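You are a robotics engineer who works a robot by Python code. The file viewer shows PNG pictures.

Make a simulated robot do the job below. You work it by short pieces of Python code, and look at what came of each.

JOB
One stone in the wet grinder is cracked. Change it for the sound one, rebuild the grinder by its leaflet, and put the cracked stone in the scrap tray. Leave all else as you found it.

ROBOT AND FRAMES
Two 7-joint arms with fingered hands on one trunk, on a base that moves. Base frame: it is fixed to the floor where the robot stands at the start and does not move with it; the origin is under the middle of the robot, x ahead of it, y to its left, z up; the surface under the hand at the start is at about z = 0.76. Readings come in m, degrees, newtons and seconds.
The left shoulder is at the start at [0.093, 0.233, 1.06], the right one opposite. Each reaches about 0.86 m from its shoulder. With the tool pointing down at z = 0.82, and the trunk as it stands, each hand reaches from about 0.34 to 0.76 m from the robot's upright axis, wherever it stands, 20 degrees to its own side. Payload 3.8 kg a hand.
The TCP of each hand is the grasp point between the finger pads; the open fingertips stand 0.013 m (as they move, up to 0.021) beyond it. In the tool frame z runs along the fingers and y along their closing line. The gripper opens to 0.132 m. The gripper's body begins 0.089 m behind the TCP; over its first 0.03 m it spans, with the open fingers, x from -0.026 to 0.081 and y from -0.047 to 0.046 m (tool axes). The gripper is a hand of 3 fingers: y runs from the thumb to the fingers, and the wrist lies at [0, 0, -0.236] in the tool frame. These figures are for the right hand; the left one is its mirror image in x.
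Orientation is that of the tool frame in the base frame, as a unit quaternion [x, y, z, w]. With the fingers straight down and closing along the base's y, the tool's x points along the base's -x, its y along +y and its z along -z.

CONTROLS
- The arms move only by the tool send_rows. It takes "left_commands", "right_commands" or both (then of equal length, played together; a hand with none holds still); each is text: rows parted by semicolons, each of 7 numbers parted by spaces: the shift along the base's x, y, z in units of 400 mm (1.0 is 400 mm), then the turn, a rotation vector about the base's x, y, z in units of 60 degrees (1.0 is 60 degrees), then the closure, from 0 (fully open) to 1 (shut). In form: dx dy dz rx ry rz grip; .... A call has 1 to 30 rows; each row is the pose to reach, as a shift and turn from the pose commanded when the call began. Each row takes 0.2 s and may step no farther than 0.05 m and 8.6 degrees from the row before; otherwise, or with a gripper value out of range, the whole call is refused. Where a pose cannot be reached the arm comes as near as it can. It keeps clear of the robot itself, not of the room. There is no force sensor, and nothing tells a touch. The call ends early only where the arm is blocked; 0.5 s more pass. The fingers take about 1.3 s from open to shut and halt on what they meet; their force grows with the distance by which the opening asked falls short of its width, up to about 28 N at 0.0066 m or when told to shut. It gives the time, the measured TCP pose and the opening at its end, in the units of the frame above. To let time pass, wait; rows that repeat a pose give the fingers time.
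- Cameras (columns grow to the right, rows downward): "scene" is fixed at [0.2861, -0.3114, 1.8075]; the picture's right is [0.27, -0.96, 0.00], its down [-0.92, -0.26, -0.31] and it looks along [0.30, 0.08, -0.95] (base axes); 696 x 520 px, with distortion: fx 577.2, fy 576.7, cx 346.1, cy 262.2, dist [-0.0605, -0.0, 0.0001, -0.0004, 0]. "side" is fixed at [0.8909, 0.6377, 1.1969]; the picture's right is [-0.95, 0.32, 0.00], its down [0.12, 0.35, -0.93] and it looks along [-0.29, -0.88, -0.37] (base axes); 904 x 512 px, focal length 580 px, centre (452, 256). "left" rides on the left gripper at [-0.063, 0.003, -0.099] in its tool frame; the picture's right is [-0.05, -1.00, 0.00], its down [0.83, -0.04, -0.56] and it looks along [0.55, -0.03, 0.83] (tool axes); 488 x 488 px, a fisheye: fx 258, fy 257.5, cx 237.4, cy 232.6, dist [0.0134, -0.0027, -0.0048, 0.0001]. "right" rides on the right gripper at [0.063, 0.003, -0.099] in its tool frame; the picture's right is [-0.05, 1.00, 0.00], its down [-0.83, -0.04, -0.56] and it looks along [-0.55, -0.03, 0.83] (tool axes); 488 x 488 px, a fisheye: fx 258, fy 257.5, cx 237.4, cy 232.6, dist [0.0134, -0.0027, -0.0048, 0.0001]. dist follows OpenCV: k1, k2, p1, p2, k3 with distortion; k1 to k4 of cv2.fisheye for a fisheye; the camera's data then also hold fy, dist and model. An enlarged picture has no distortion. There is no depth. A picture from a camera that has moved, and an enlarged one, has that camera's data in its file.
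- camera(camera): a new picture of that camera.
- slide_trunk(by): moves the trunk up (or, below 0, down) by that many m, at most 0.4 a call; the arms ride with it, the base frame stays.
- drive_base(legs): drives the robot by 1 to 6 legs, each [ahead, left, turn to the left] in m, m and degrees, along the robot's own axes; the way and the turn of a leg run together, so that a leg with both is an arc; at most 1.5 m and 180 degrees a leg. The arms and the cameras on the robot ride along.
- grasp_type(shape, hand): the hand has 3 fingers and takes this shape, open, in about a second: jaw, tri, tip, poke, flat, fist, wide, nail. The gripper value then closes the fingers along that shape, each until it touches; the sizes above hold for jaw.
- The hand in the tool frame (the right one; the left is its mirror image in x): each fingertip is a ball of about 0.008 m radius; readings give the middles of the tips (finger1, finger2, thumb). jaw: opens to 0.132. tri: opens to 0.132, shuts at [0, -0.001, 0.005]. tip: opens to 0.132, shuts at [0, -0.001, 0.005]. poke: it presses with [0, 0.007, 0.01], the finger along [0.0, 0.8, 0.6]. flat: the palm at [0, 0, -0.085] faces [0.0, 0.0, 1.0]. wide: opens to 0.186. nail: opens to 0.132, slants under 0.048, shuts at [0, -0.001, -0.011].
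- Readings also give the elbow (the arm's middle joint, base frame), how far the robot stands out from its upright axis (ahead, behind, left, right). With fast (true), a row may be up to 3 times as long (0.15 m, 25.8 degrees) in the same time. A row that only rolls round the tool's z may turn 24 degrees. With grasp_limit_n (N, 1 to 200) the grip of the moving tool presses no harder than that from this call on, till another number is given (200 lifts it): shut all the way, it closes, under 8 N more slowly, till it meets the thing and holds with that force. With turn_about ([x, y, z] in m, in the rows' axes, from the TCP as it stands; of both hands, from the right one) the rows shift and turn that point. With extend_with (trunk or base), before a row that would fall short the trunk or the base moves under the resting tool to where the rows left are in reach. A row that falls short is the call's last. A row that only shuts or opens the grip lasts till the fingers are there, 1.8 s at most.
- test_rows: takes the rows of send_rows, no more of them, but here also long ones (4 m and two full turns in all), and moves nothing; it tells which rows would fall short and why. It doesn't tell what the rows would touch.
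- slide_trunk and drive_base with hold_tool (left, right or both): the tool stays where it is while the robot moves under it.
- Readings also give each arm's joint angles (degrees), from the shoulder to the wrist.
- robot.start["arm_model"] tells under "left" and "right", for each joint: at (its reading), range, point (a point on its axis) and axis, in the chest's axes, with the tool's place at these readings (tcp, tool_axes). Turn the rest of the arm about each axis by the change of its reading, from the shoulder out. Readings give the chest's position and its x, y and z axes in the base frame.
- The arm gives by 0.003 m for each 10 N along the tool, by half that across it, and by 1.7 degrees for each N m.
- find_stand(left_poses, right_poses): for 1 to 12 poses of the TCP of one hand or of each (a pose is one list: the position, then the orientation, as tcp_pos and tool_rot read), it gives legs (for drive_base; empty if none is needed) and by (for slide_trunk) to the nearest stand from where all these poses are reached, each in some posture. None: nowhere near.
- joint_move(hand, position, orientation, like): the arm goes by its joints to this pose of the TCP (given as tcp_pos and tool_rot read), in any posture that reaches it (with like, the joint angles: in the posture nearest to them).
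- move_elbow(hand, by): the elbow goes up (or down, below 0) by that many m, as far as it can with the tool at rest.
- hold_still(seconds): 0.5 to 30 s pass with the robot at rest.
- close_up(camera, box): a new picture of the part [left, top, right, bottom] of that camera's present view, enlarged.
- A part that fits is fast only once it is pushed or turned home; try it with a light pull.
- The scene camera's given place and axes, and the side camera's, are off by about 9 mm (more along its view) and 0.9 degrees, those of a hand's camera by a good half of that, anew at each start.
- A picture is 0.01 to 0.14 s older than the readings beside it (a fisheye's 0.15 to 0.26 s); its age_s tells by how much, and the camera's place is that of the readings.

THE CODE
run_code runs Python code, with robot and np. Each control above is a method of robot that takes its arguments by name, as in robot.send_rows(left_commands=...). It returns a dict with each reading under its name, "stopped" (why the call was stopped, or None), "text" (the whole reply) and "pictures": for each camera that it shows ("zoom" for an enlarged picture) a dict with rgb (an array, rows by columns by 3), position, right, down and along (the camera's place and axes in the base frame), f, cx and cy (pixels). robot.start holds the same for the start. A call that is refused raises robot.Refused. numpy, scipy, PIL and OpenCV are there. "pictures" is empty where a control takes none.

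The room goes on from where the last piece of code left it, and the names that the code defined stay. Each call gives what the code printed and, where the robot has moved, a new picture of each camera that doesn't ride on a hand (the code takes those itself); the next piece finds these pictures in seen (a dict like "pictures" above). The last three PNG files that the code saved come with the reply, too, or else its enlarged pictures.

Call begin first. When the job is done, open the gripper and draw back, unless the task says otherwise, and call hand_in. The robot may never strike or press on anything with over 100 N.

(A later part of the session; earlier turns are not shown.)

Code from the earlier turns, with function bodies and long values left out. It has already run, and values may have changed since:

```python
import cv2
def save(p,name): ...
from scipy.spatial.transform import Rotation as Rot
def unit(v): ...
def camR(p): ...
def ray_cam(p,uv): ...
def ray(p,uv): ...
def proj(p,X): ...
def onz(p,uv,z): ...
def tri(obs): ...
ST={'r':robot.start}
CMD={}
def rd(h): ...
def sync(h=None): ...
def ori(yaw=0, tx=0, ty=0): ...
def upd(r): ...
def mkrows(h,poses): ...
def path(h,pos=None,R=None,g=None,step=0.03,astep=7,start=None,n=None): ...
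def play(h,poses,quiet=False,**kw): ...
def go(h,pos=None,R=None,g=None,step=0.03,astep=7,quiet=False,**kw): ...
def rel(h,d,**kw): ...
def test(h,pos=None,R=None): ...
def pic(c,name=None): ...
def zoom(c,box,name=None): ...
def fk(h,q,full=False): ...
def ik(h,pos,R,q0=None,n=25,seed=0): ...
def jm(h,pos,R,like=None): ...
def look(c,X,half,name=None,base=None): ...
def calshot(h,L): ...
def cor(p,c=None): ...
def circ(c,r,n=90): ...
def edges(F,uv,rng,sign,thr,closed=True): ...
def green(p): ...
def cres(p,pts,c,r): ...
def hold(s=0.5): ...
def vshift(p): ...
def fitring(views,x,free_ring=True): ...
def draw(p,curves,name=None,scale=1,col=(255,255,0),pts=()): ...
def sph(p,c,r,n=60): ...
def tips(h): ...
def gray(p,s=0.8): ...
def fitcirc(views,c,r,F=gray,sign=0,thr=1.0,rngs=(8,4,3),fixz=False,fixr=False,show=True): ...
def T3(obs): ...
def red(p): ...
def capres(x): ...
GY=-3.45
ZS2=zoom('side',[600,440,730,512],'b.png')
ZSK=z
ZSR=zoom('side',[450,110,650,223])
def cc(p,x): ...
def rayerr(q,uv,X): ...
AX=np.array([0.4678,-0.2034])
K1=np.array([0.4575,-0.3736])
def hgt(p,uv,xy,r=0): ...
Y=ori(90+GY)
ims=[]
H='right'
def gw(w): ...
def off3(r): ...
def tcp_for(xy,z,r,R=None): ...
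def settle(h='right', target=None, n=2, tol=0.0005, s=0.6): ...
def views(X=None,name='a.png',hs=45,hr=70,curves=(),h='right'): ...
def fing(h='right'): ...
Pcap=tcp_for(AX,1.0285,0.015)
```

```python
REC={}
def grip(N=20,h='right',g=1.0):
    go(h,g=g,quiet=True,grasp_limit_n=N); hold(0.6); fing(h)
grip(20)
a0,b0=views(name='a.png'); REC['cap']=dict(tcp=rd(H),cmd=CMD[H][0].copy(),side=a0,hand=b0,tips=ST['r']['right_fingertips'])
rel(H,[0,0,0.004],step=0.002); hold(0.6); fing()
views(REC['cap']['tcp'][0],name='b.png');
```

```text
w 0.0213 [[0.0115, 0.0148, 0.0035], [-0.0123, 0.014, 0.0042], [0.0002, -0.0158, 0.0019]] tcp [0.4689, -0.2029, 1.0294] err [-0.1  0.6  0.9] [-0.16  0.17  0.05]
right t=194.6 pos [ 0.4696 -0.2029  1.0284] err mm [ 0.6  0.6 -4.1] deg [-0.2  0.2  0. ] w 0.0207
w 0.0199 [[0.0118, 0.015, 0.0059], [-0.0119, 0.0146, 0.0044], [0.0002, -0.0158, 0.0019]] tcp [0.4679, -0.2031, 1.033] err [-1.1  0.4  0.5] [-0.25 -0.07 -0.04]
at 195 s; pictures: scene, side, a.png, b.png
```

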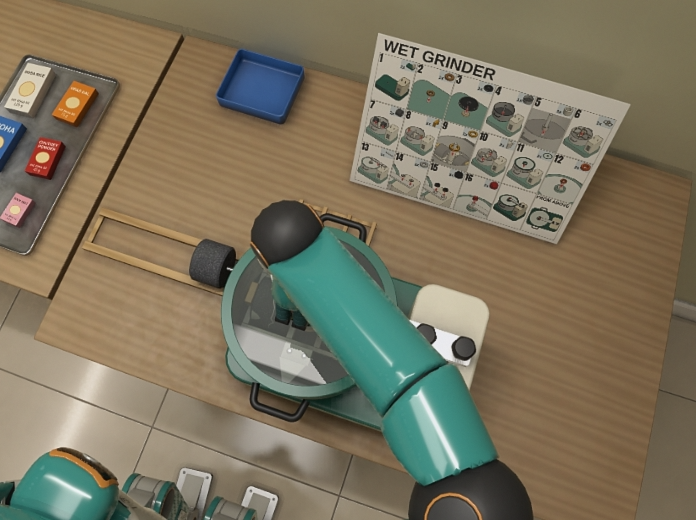

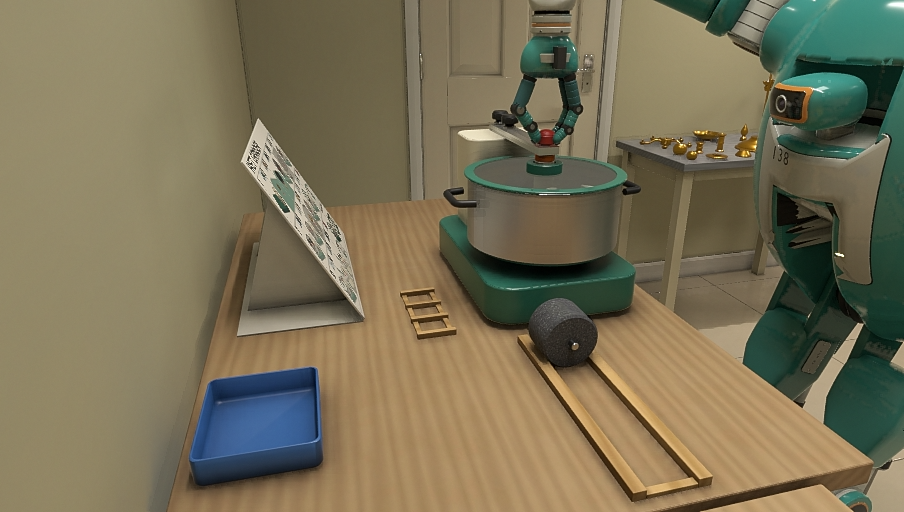

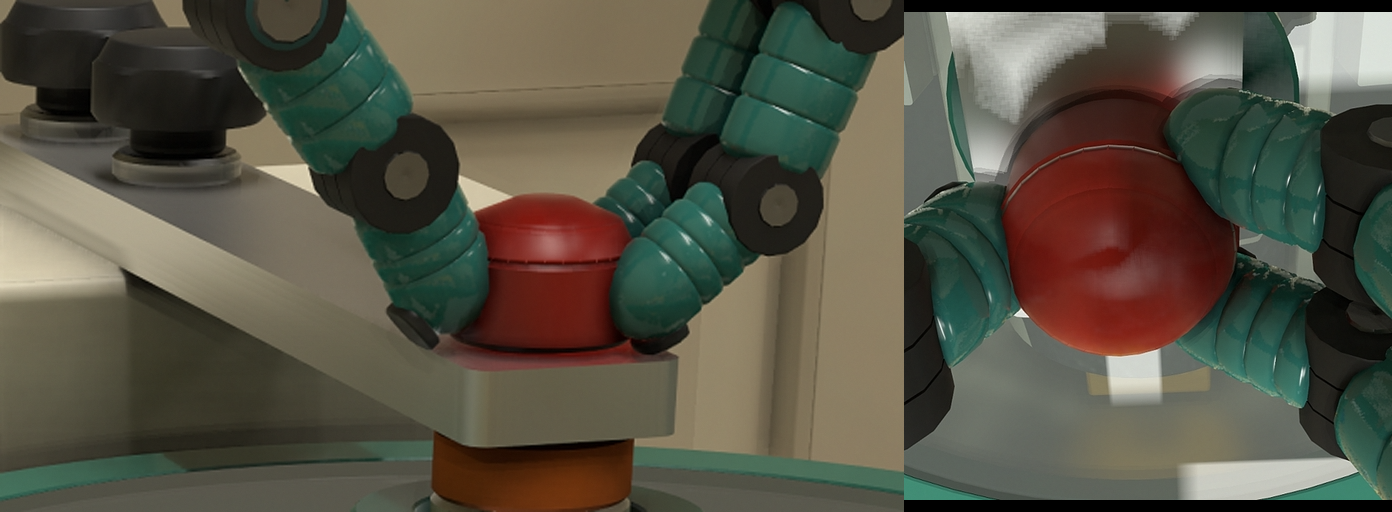

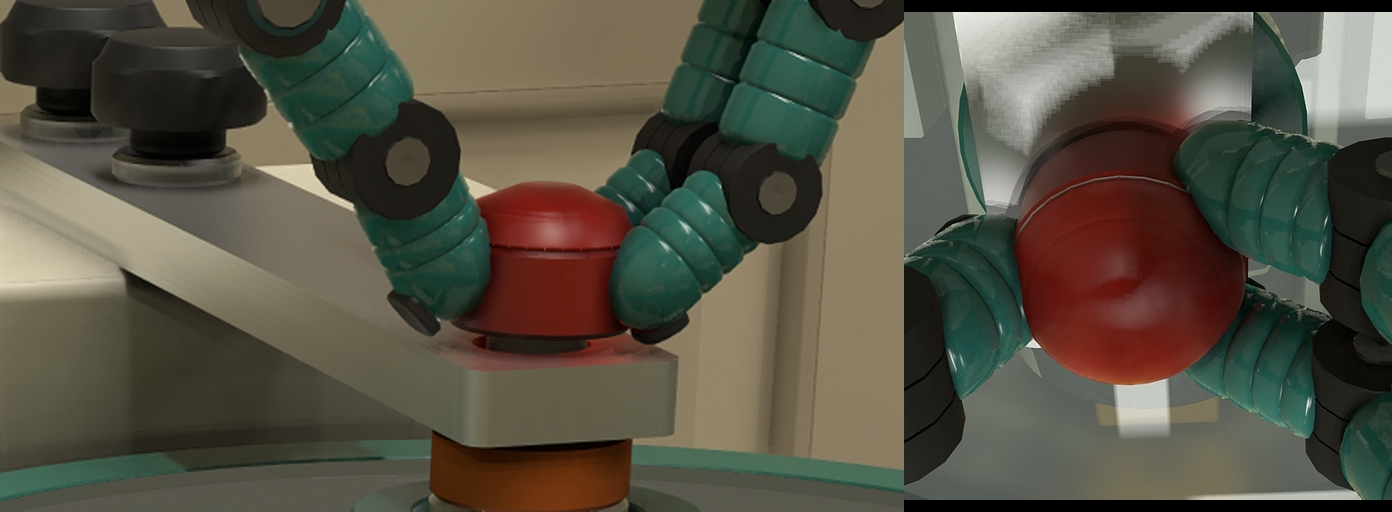

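```python
rel(H,[0,0,0.026],step=0.003); hold(0.6); fing()
views(REC['cap']['tcp'][0]+[0,0,0.01],name='b.png');
```

```text
right t=197.4 pos [ 0.4691 -0.2045  1.0582] err mm [ 0.1 -1.  -0.3] deg [-0.2  0.  -0. ] w 0.0199
w 0.0199 [[0.0118, 0.015, 0.0059], [-0.0119, 0.0146, 0.0044], [0.0002, -0.0158, 0.0019]] tcp [0.4692, -0.2045, 1.0582] err [ 0.2 -1.  -0.3] [-0.16  0.   -0.04]
at 198 s; pictures: scene, side, b.png
```

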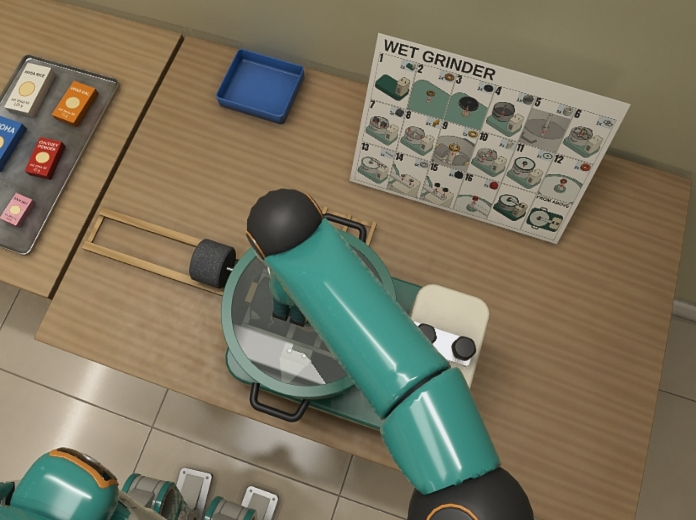

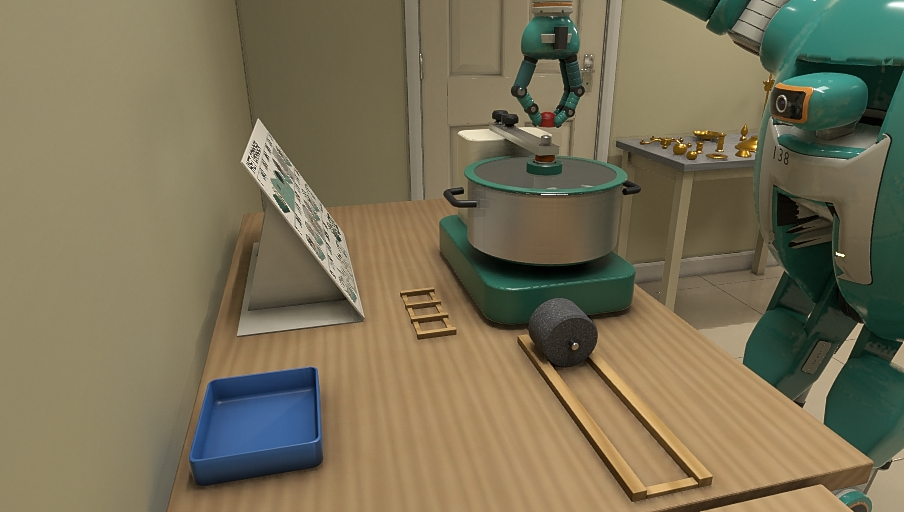

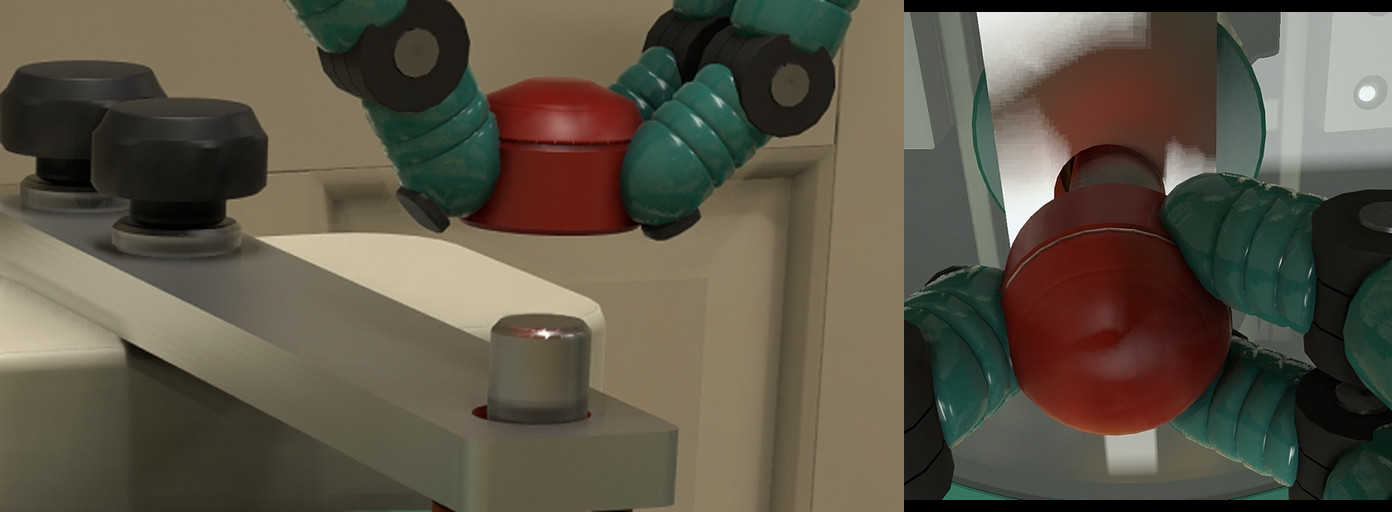

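```python
rel(H,[0,0,0.03])
def tst(h,pts,R=None):
    R=R or CMD[h][1]; rows=[(np.array(p,float),R,CMD[h][2]) for p in pts]
    return robot.test_rows(**{h+'_commands':mkrows(h,rows)})['text'].split('\n')[0][:150]
for xy in [(0.36,0.06),(0.36,0.12),(0.36,0.18),(0.36,0.24),(0.44,0.06),(0.44,0.12),(0.44,0.18),(0.35,-0.56),(0.35,-0.64),(0.35,-0.72),(0.45,-0.56),(0.45,-0.66),(0.53,-0.55),(0.6,-0.42),(0.62,-0.33)]:
    print(xy,tst(H,[[*xy,1.08],[*xy,0.775]]))
```

```text
right t=198.6 pos [ 0.4683 -0.2045  1.0879] err mm [-0.7 -1.  -0.6] deg [-0.1  0.1 -0. ] w 0.0199
(0.36, 0.06) every row is in reach
(0.36, 0.12) every row is in reach
(0.36, 0.18) every row is in reach
(0.36, 0.24) every row is in reach
(0.44, 0.06) every row is in reach
(0.44, 0.12) every row is in reach
(0.44, 0.18) every row is in reach
(0.35, -0.56) every row is in reach
(0.35, -0.64) every row is in reach
(0.35, -0.72) every row is in reach
(0.45, -0.56) every row is in reach
(0.45, -0.66) every row is in reach
(0.53, -0.55) every row is in reach
(0.6, -0.42) every row is in reach
(0.62, -0.33) every row is in reach
at 199 s; pictures: scene, side
```

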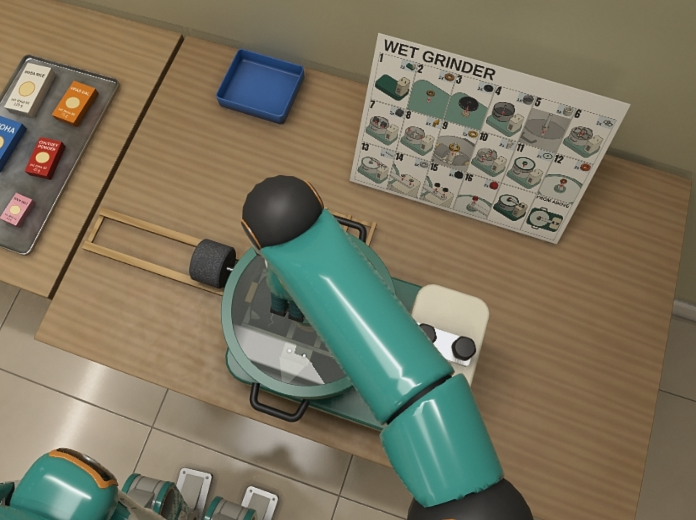

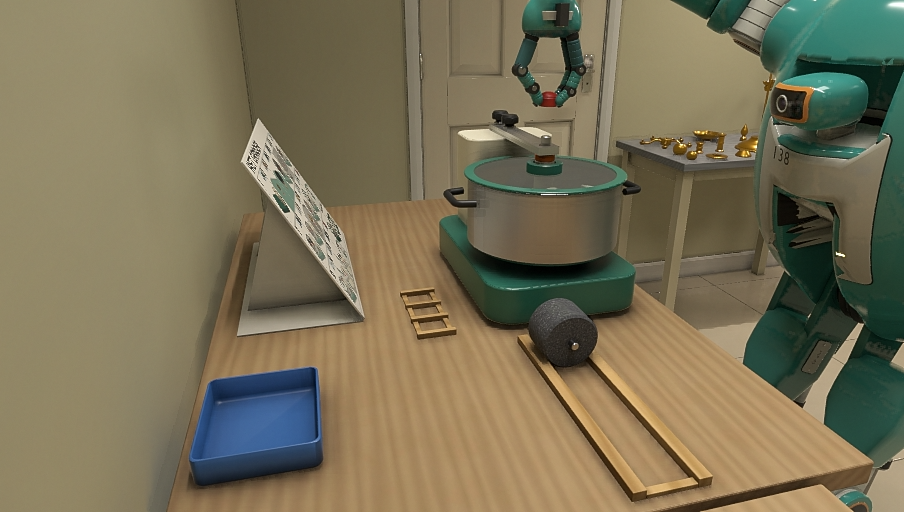

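```python
TZ=0.759
PARK={}
PARK['cap']=np.array([0.43,0.225])
print(tst(H,[[0.43,0.225,1.0],[0.43,0.225,0.772]]))
go(H,[0.44,0.05,1.08]); go(H,[0.43,0.225,0.95]); go(H,[0.43,0.225,0.80]); go(H,[0.43,0.225,0.777],step=0.006); hold(0.6); fing()
print(ST['r']['right_joint angles'],ST['r']['right_elbow'],ST['r']['chest position'])
views(hs=70);
```

```text
right hand would fall short: row 2 (row 2: the arm would meet the robot's body; short by 0.043 m and 0.0 degrees; the last pose is in reach with the t
right t=200.8 pos [0.4411 0.0514 1.0813] err mm [1.1 1.4 1.3] deg [ 0.2 -0.1 -0. ] w 0.0195
right t=202.8 pos [0.4288 0.2265 0.9501] err mm [-1.2  1.5  0.1] deg [ 0.2 -0.   0. ] w 0.0193
!! right stopped: None err [-0.0011  0.0006  0.0172] [ 0.1619 -0.0049  0.0473]
time: 204.1
left_tcp_pos: [0.3253, 0.4605, 1.1242]
left_tool_rot: [0.0, 1.0, -0.001, 0.001]
left_gripper_width: 0.1316
left_shape: jaw
left_fingertips: [[-0.012, 0.0745, 0.0045], [0.0118, 0.0737, 0.0052], [0.0001, -0.075, 0.0044]]
left_joint angles: [96.5, 113.3, -69.3, 110.0, -67.1, 100.6, -68.3]
left_elbow: [0.0469, 0.5408, 1.2967]
right_tcp_pos: [0.4289, 0.2256, 0.8172]
right_tool_rot: [-0.686, 0.728, 0.001, 0.001]
right_gripper_width: 0.0193
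right_shape: jaw
right_fingertips: [[0.0117, 0.016, 0.0045], [-0.0124, 0.0135, 0.0036], [-0.0003, -0.0165, 0.0031]]
right_joint angles: [103.4, -21.1,
Traceback (most recent call last):
  File "code29", line 6, in <module>
    go(H,[0.44,0.05,1.08]); go(H,[0.43,0.225,0.95]); go(H,[0.43,0.225,0.80]); go(H,[0.43,0.225,0.777],step=0.006); hold(0.6); fing()
                                                     ~~^^^^^^^^^^^^^^^^^^^^^
  File "code7", line 46, in go
    return play(h,path(h,pos,R,g,step,astep),quiet,**kw)
  File "code7", line 42, in play
    raise RuntimeError('move fell short')
RuntimeError: move fell short
at 204 s; pictures: scene, side
```

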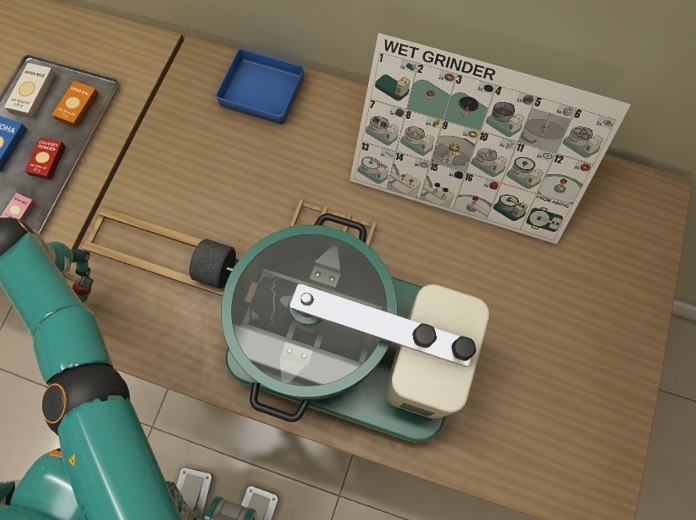

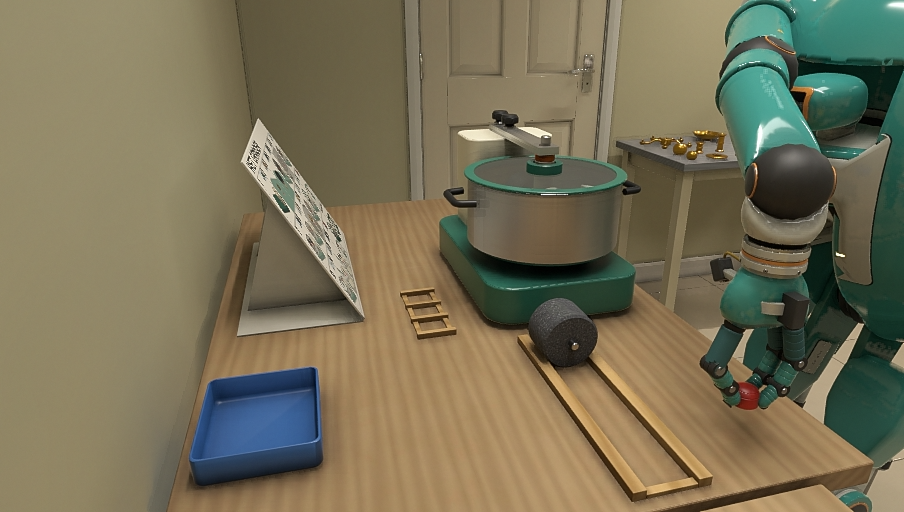

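```python
CMD[H][1]=Y; CMD[H][2]=1.0
go(H,[0.43,0.16,0.82]); hold(0.6); fing(); views(hs=70);
```

```text
right t=205.1 pos [0.4307 0.1587 0.821 ] err mm [ 0.7 -1.3  1. ] deg [ 0.2 -0.1  0. ] w 0.0201
w 0.0201 [[0.0119, 0.015, 0.0054], [-0.0124, 0.0135, 0.0036], [0.0, -0.0158, 0.0015]] tcp [0.4309, 0.1589, 0.8212] err [ 0.9 -1.1  1.2] [ 0.24 -0.09  0.05]
at 206 s; pictures: scene, side, a.png
```

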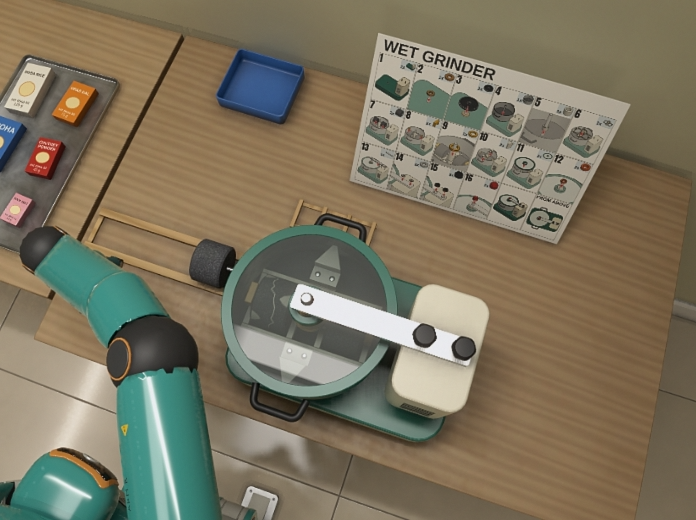

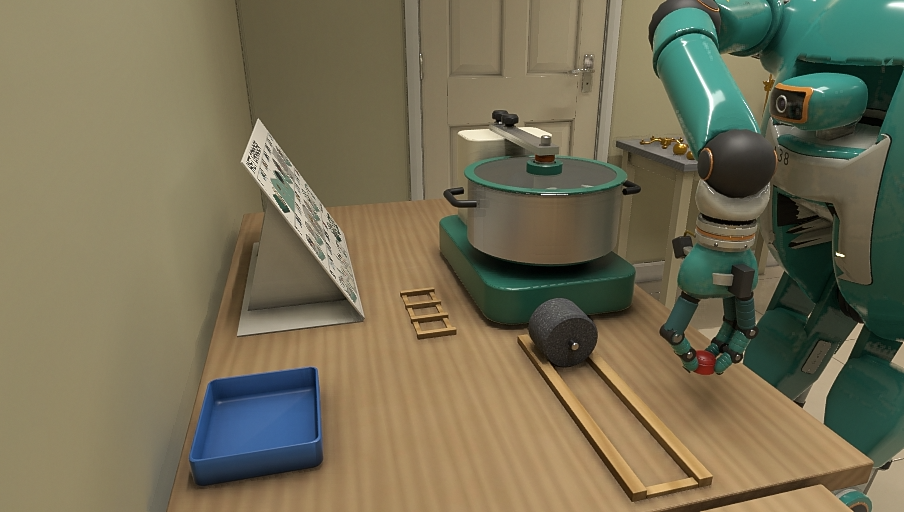

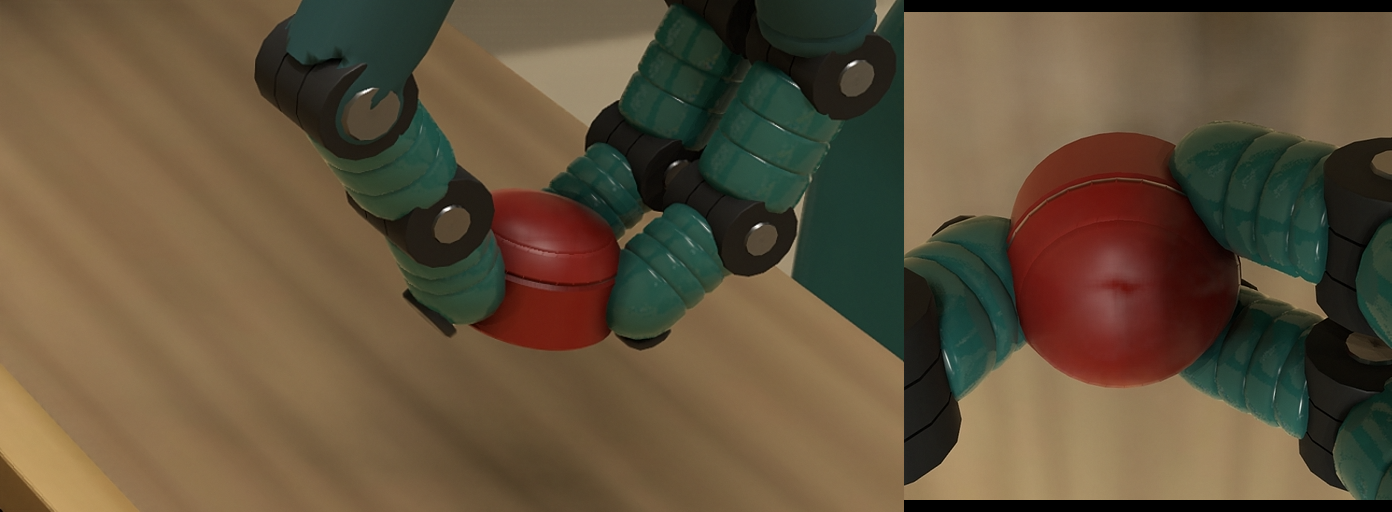

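```python
print(tst(H,[[0.43,0.17,0.80],[0.43,0.17,0.772]]))
go(H,[0.43,0.17,0.80]); go(H,[0.43,0.17,0.7755],step=0.005); hold(0.6); fing()
print(ST['r']['right_joint angles'],ST['r']['chest position'])
a,b=views(hs=70,curves=[circ([0.4288,0.17,TZ],0.015,200)]);
```

```text
every row is in reach
right t=206.4 pos [0.4308 0.1695 0.801 ] err mm [ 0.8 -0.5  1. ] deg [ 0.2 -0.   0. ] w 0.0201
right t=207.8 pos [0.4324 0.1694 0.7768] err mm [ 2.4 -0.6  1.3] deg [ 0.2 -0.1  0. ] w 0.0197
w 0.0197 [[0.012, 0.0148, 0.0038], [-0.0124, 0.0135, 0.0036], [0.0, -0.0158, 0.0015]] tcp [0.4322, 0.1696, 0.7772] err [ 2.2 -0.4  1.7] [ 0.24 -0.09  0.05]
[102.9, -7.1, -109.8, 46.3, -66.8, 61.0, 72.2] [-0.0086, 0.0004, 1.1762]
at 208 s; pictures: scene, side, a.png
```

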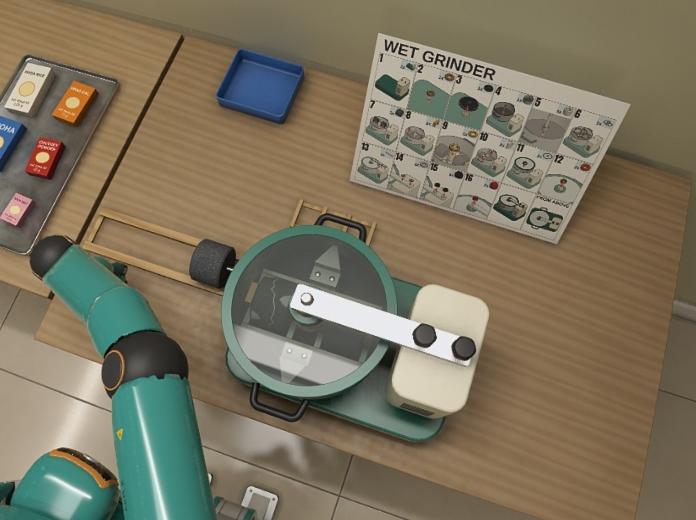

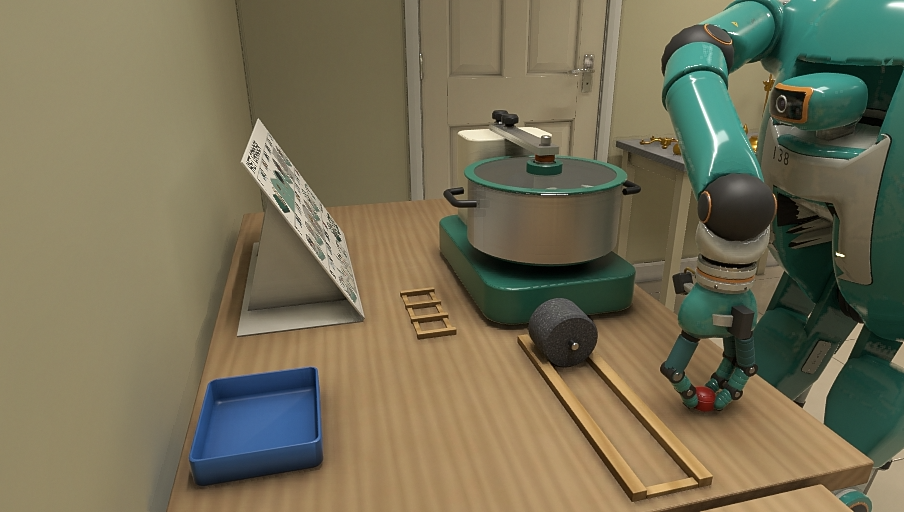

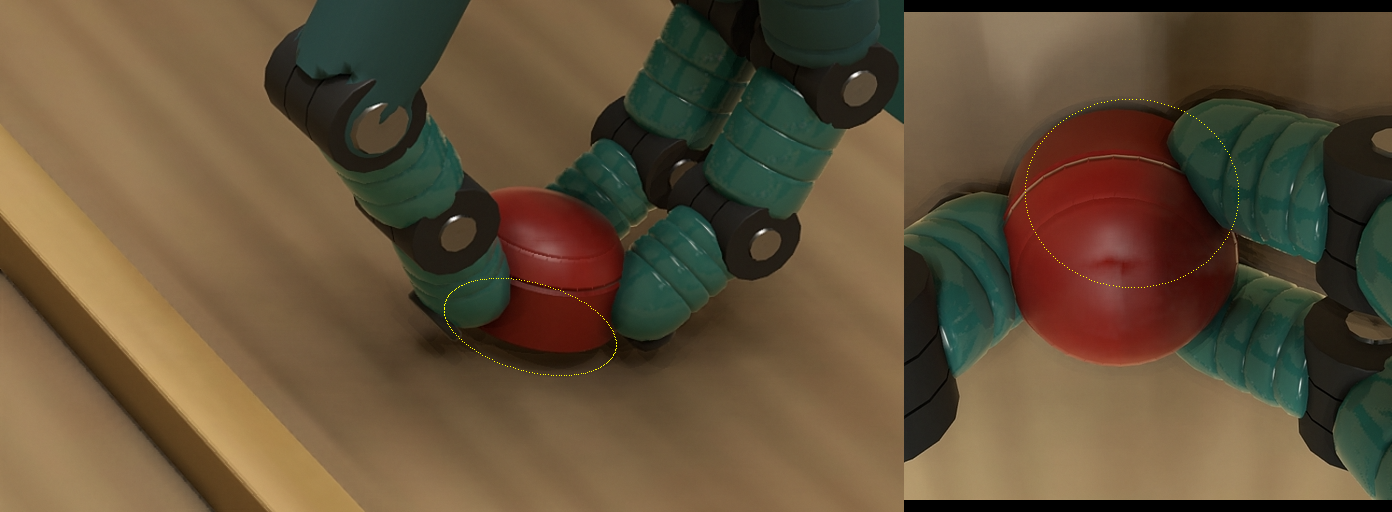

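```python
rel(H,[0,0,-0.0032],step=0.001); hold(0.6); fing()
PARK['cap']=dict(tcp=rd(H)[0],cmd=CMD[H][0].copy())
views(hs=70,name='a.png')
def release(w,h='right',n=6,frm=None):
    g0=gw(ST['r'][h+'_gripper_width']-0.008) if frm is None else frm
    p,R,_=CMD[h]
    play(h,[(p,R,float(g)) for g in np.linspace(g0,gw(w),n)],quiet=True); hold(0.5)
release(0.05); fing(); views(hs=70,name='b.png')
rel(H,[0,0,0.04],step=0.01); go(H,[0.43,0.1,1.0]); go(H,[0.45,-0.05,1.09])
```

```text
right t=209.4 pos [0.4319 0.1703 0.7746] err mm [1.9 0.3 2.3] deg [ 0.2 -0.1  0. ] w 0.0197
w 0.0197 [[0.012, 0.0148, 0.0038], [-0.0124, 0.0135, 0.0036], [0.0, -0.0158, 0.0015]] tcp [0.4319, 0.1703, 0.7747] err [1.9 0.3 2.4] [ 0.24 -0.09  0.05]
w 0.0508 [[0.0116, 0.0341, 0.0054], [-0.0111, 0.0342, 0.0045], [0.0002, -0.0351, 0.004]] tcp [0.4314, 0.1703, 0.7739] err [1.4 0.3 1.6] [ 0.16 -0.    0.05]
right t=214.2 pos [0.4311 0.1719 0.8124] err mm [1.1 1.9 0.1] deg [ 0.2 -0.1  0. ] w 0.0498
right t=216.0 pos [0.4316 0.1011 1.0005] err mm [1.6 1.1 0.5] deg [ 0.2 -0.1  0. ] w 0.0498
right t=217.6 pos [ 0.4523 -0.0524  1.0917] err mm [ 2.3 -2.4  1.7] deg [ 0.3 -0.   0. ] w 0.0498
at 218 s; pictures: scene, side, a.png, b.png
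```

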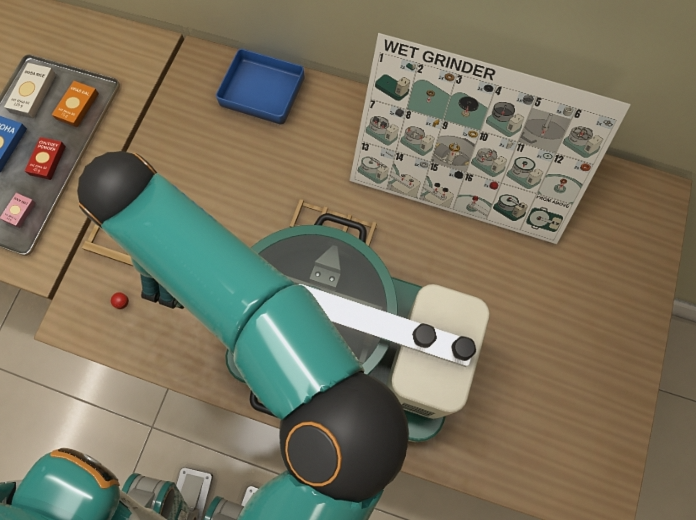

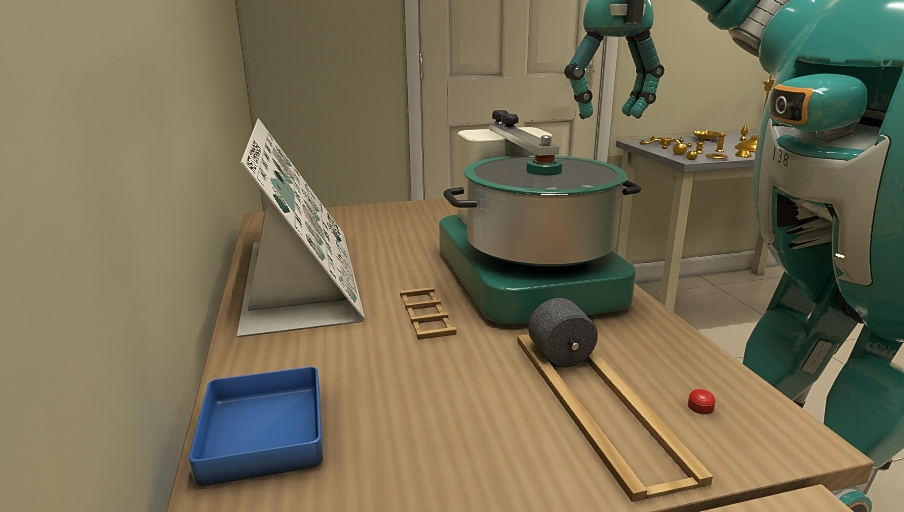

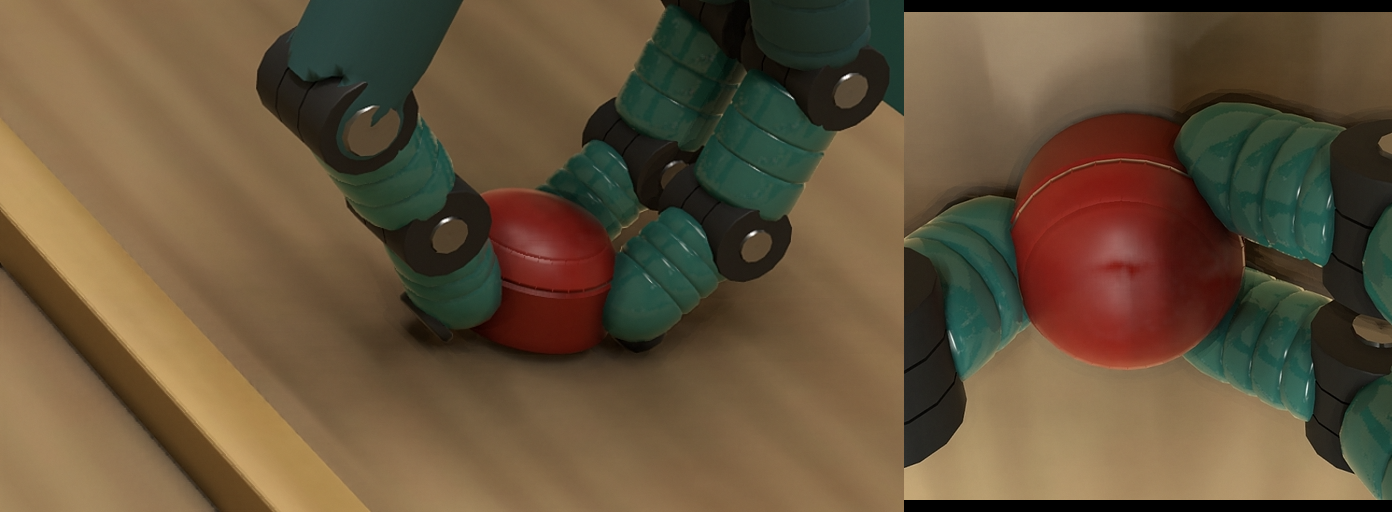

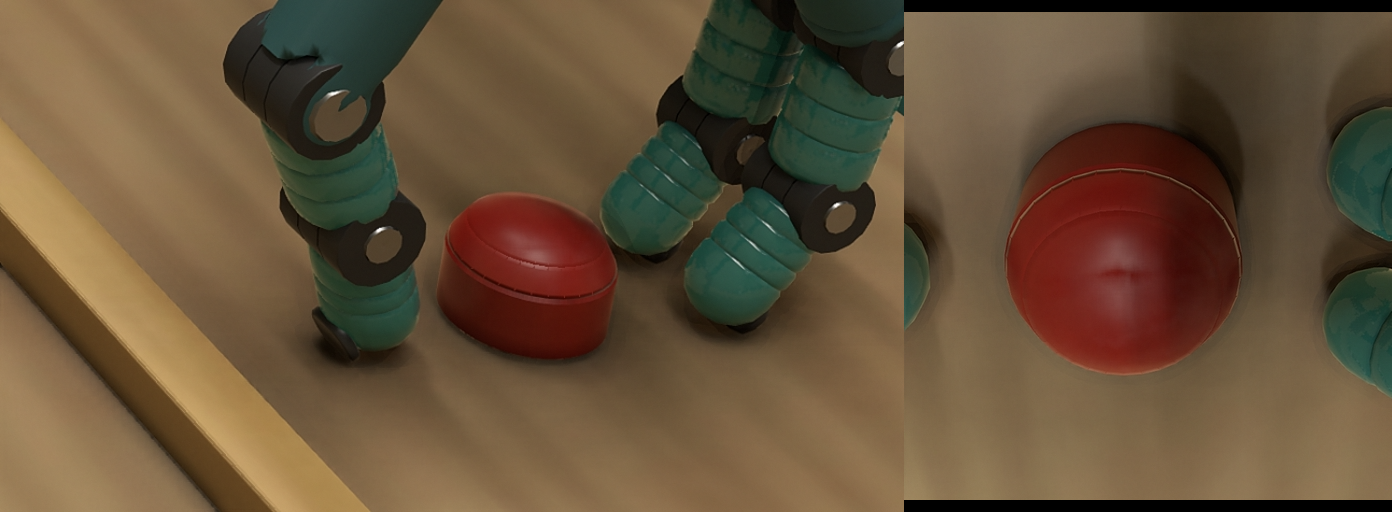

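```python
def fine(pos,h='right',R=None,n=2,tol=0.0007,step=0.004):
    pos=np.array(pos,float); go(h,pos,R,step=step,quiet=True); hold(0.6)
    for _ in range(n):
        e=rd(h)[0]-pos
        if np.abs(e).max()<tol: break
        go(h,CMD[h][0]-e*0.8,quiet=True,step=0.002); hold(0.6)
    return rd(h)[0]-pos
Pk1=tcp_for(K1,1.0345,0.016)
go(H,Pk1+[0,0,0.055],Y,g=gw(0.052)); print(fine(Pk1,step=0.01)*1000); fing()
views(name='a.png')
grip(15)
a0,b0=views(Pk1,name='b.png'); REC['k1']=dict(tcp=rd(H),cmd=CMD[H][0].copy(),side=a0,hand=b0,tips=ST['r']['right_fingertips'])
rel(H,[0,0,0.004],step=0.001); hold(0.6); fing()
views(Pk1,name='c.png');
```

```text
right t=220.2 pos [ 0.4603 -0.3746  1.0921] err mm [ 1.7 -0.9  2.6] deg [ 0.3 -0.   0. ] w 0.0513
[-0.5057  0.0667 -0.8   ]
w 0.0513 [[0.0119, 0.0342, 0.0063], [-0.0123, 0.0339, 0.0051], [0.0002, -0.0351, 0.004]] tcp [0.4581, -0.3736, 1.0337] err [ 1.5 -0.1  1.3] [ 0.24 -0.09  0.05]
w 0.0247 [[0.013, 0.0197, 0.005], [-0.0122, 0.0173, 0.0045], [0.0002, -0.0228, 0.0042]] tcp [0.4581, -0.3735, 1.0333] err [ 1.5 -0.   0.9] [ 0.16 -0.    0.05]
right t=228.3 pos [ 0.4579 -0.3742  1.0348] err mm [ 1.3 -0.7 -1.6] deg [ 0.2 -0.   0. ] w 0.0245
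w 0.0243 [[0.013, 0.0197, 0.005], [-0.0118, 0.0188, 0.0051], [0.0002, -0.0228, 0.0042]] tcp [0.458, -0.3742, 1.035] err [ 1.4 -0.7 -1.4] [ 0.24 -0.09  0.05]
at 229 s; pictures: scene, side, a.png, b.png, c.png
```

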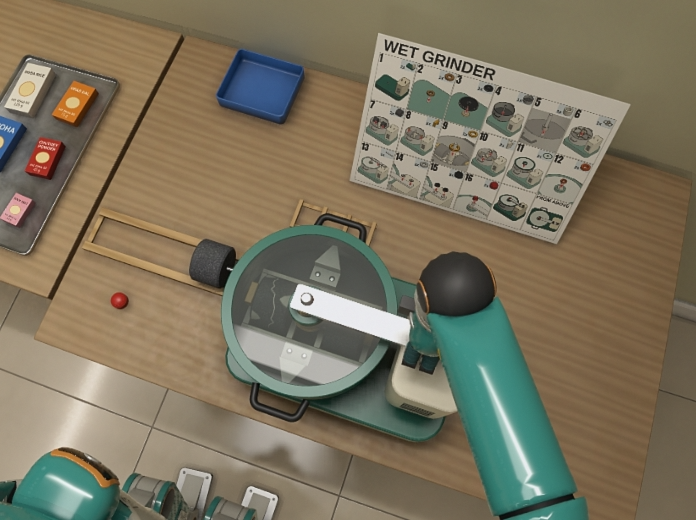

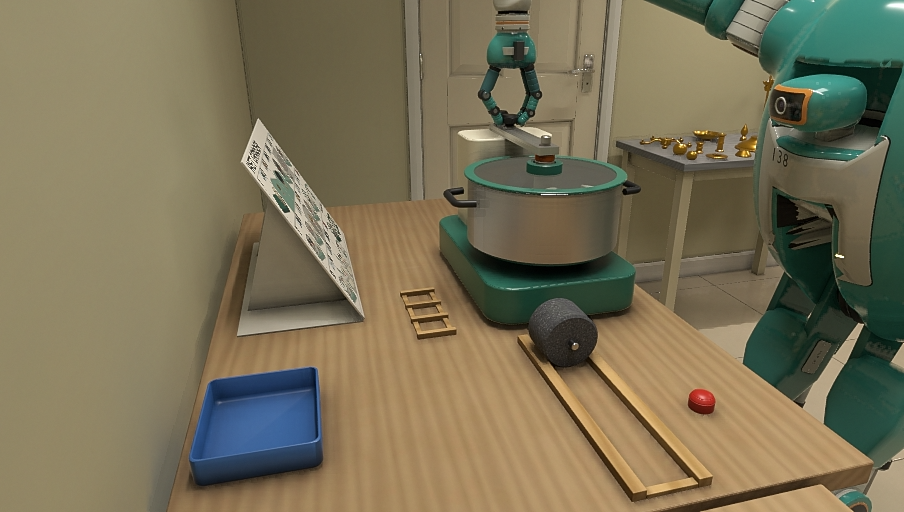

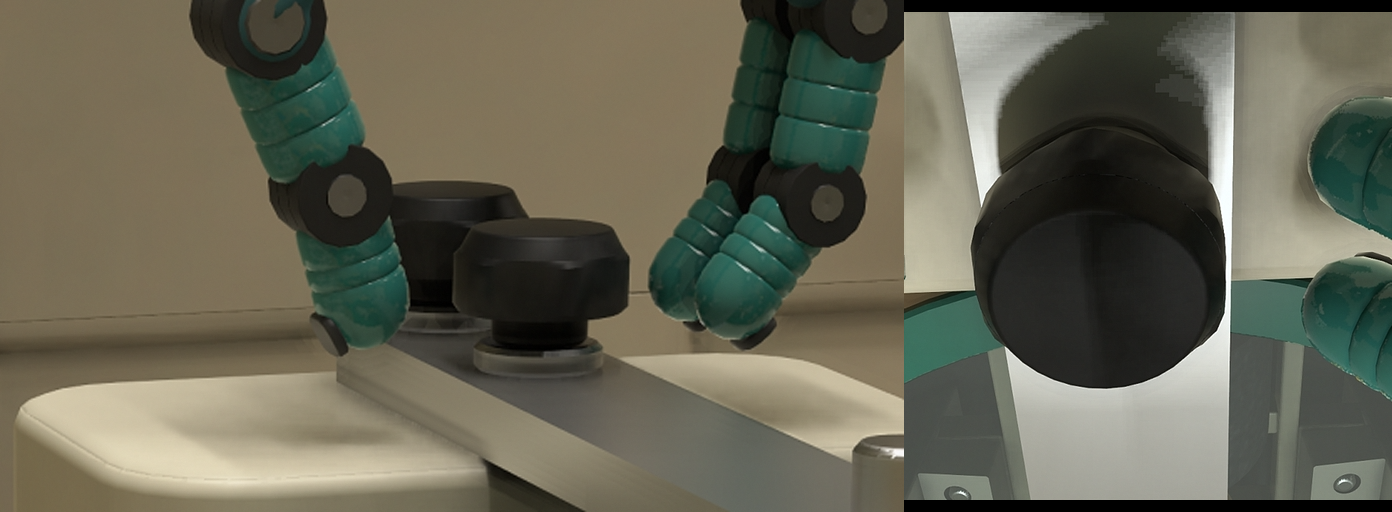

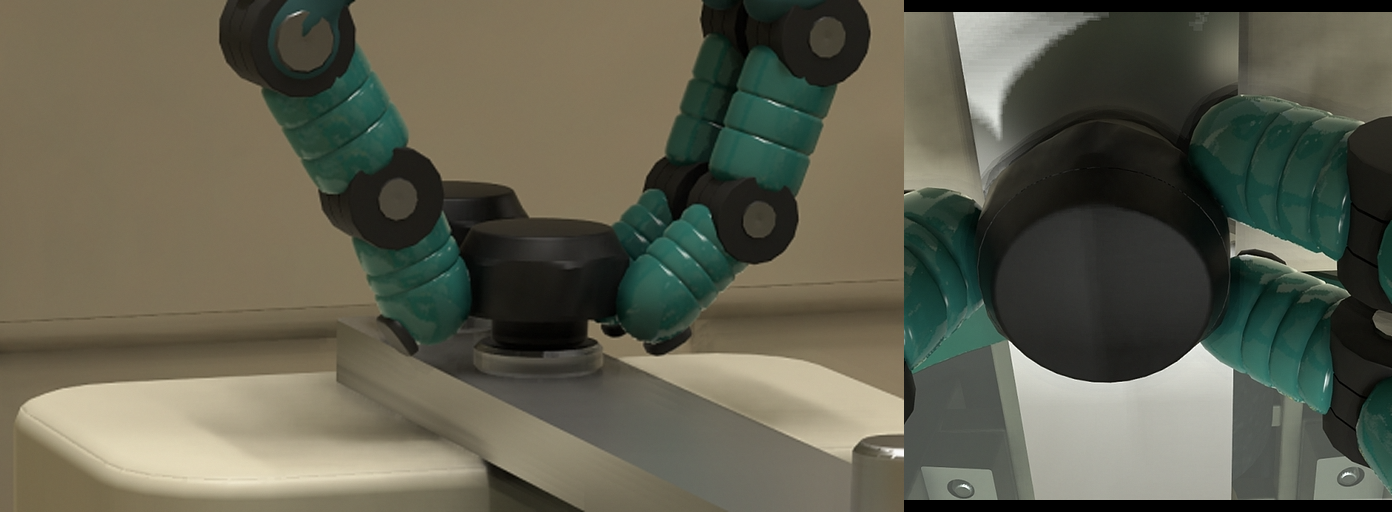

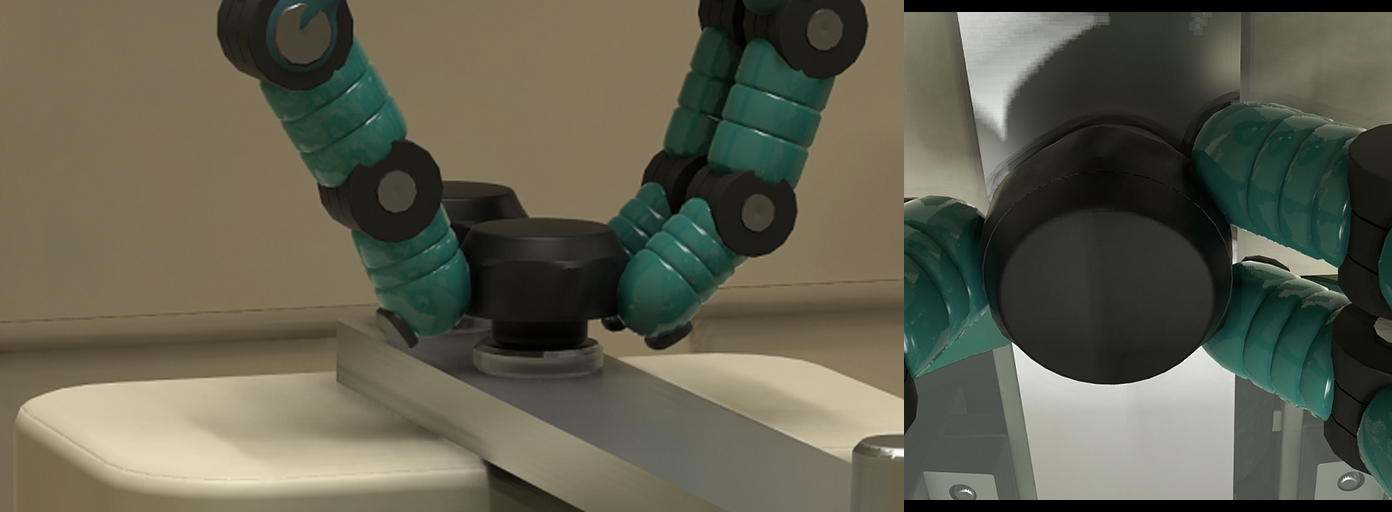

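```python
def turn(deg,xy,dz=0,h='right',astep=5,**kw):
    p0,R0,g=CMD[h]; n=max(1,int(np.ceil(abs(deg)/astep))); c=np.r_[xy,p0[2]]; P=[]
    for i in range(1,n+1):
        Rz=Rot.from_euler('z',deg*i/n,degrees=True); P.append((c+Rz.apply(p0-c)+[0,0,dz*i/n],Rz*R0,g))
    return play(h,P,quiet=True,**kw)
ctr=CMD[H][0][:2]+Y.apply([0,0.0012,0])[:2]
turn(15,ctr,astep=3); hold(0.6); fing(); views(Pk1,name='a.png')
turn(20,ctr,astep=3); hold(0.6); fing(); views(Pk1,name='b.png');
```

```text
w 0.0242 [[0.0113, 0.0183, 0.0056], [-0.0118, 0.0188, 0.0051], [0.0003, -0.0227, 0.0044]] tcp [0.4581, -0.3739, 1.0352] err [ 1.5 -0.8 -1.2] [ 0.02 -0.16 -0.35]
w 0.0242 [[0.0117, 0.0193, 0.0054], [-0.0128, 0.0182, 0.0048], [0.0003, -0.0227, 0.0044]] tcp [0.4579, -0.3735, 1.0349] err [ 1.5 -0.7 -1.5] [ 0.27  0.24 -0.22]
at 233 s; pictures: scene, side, a.png, b.png
```

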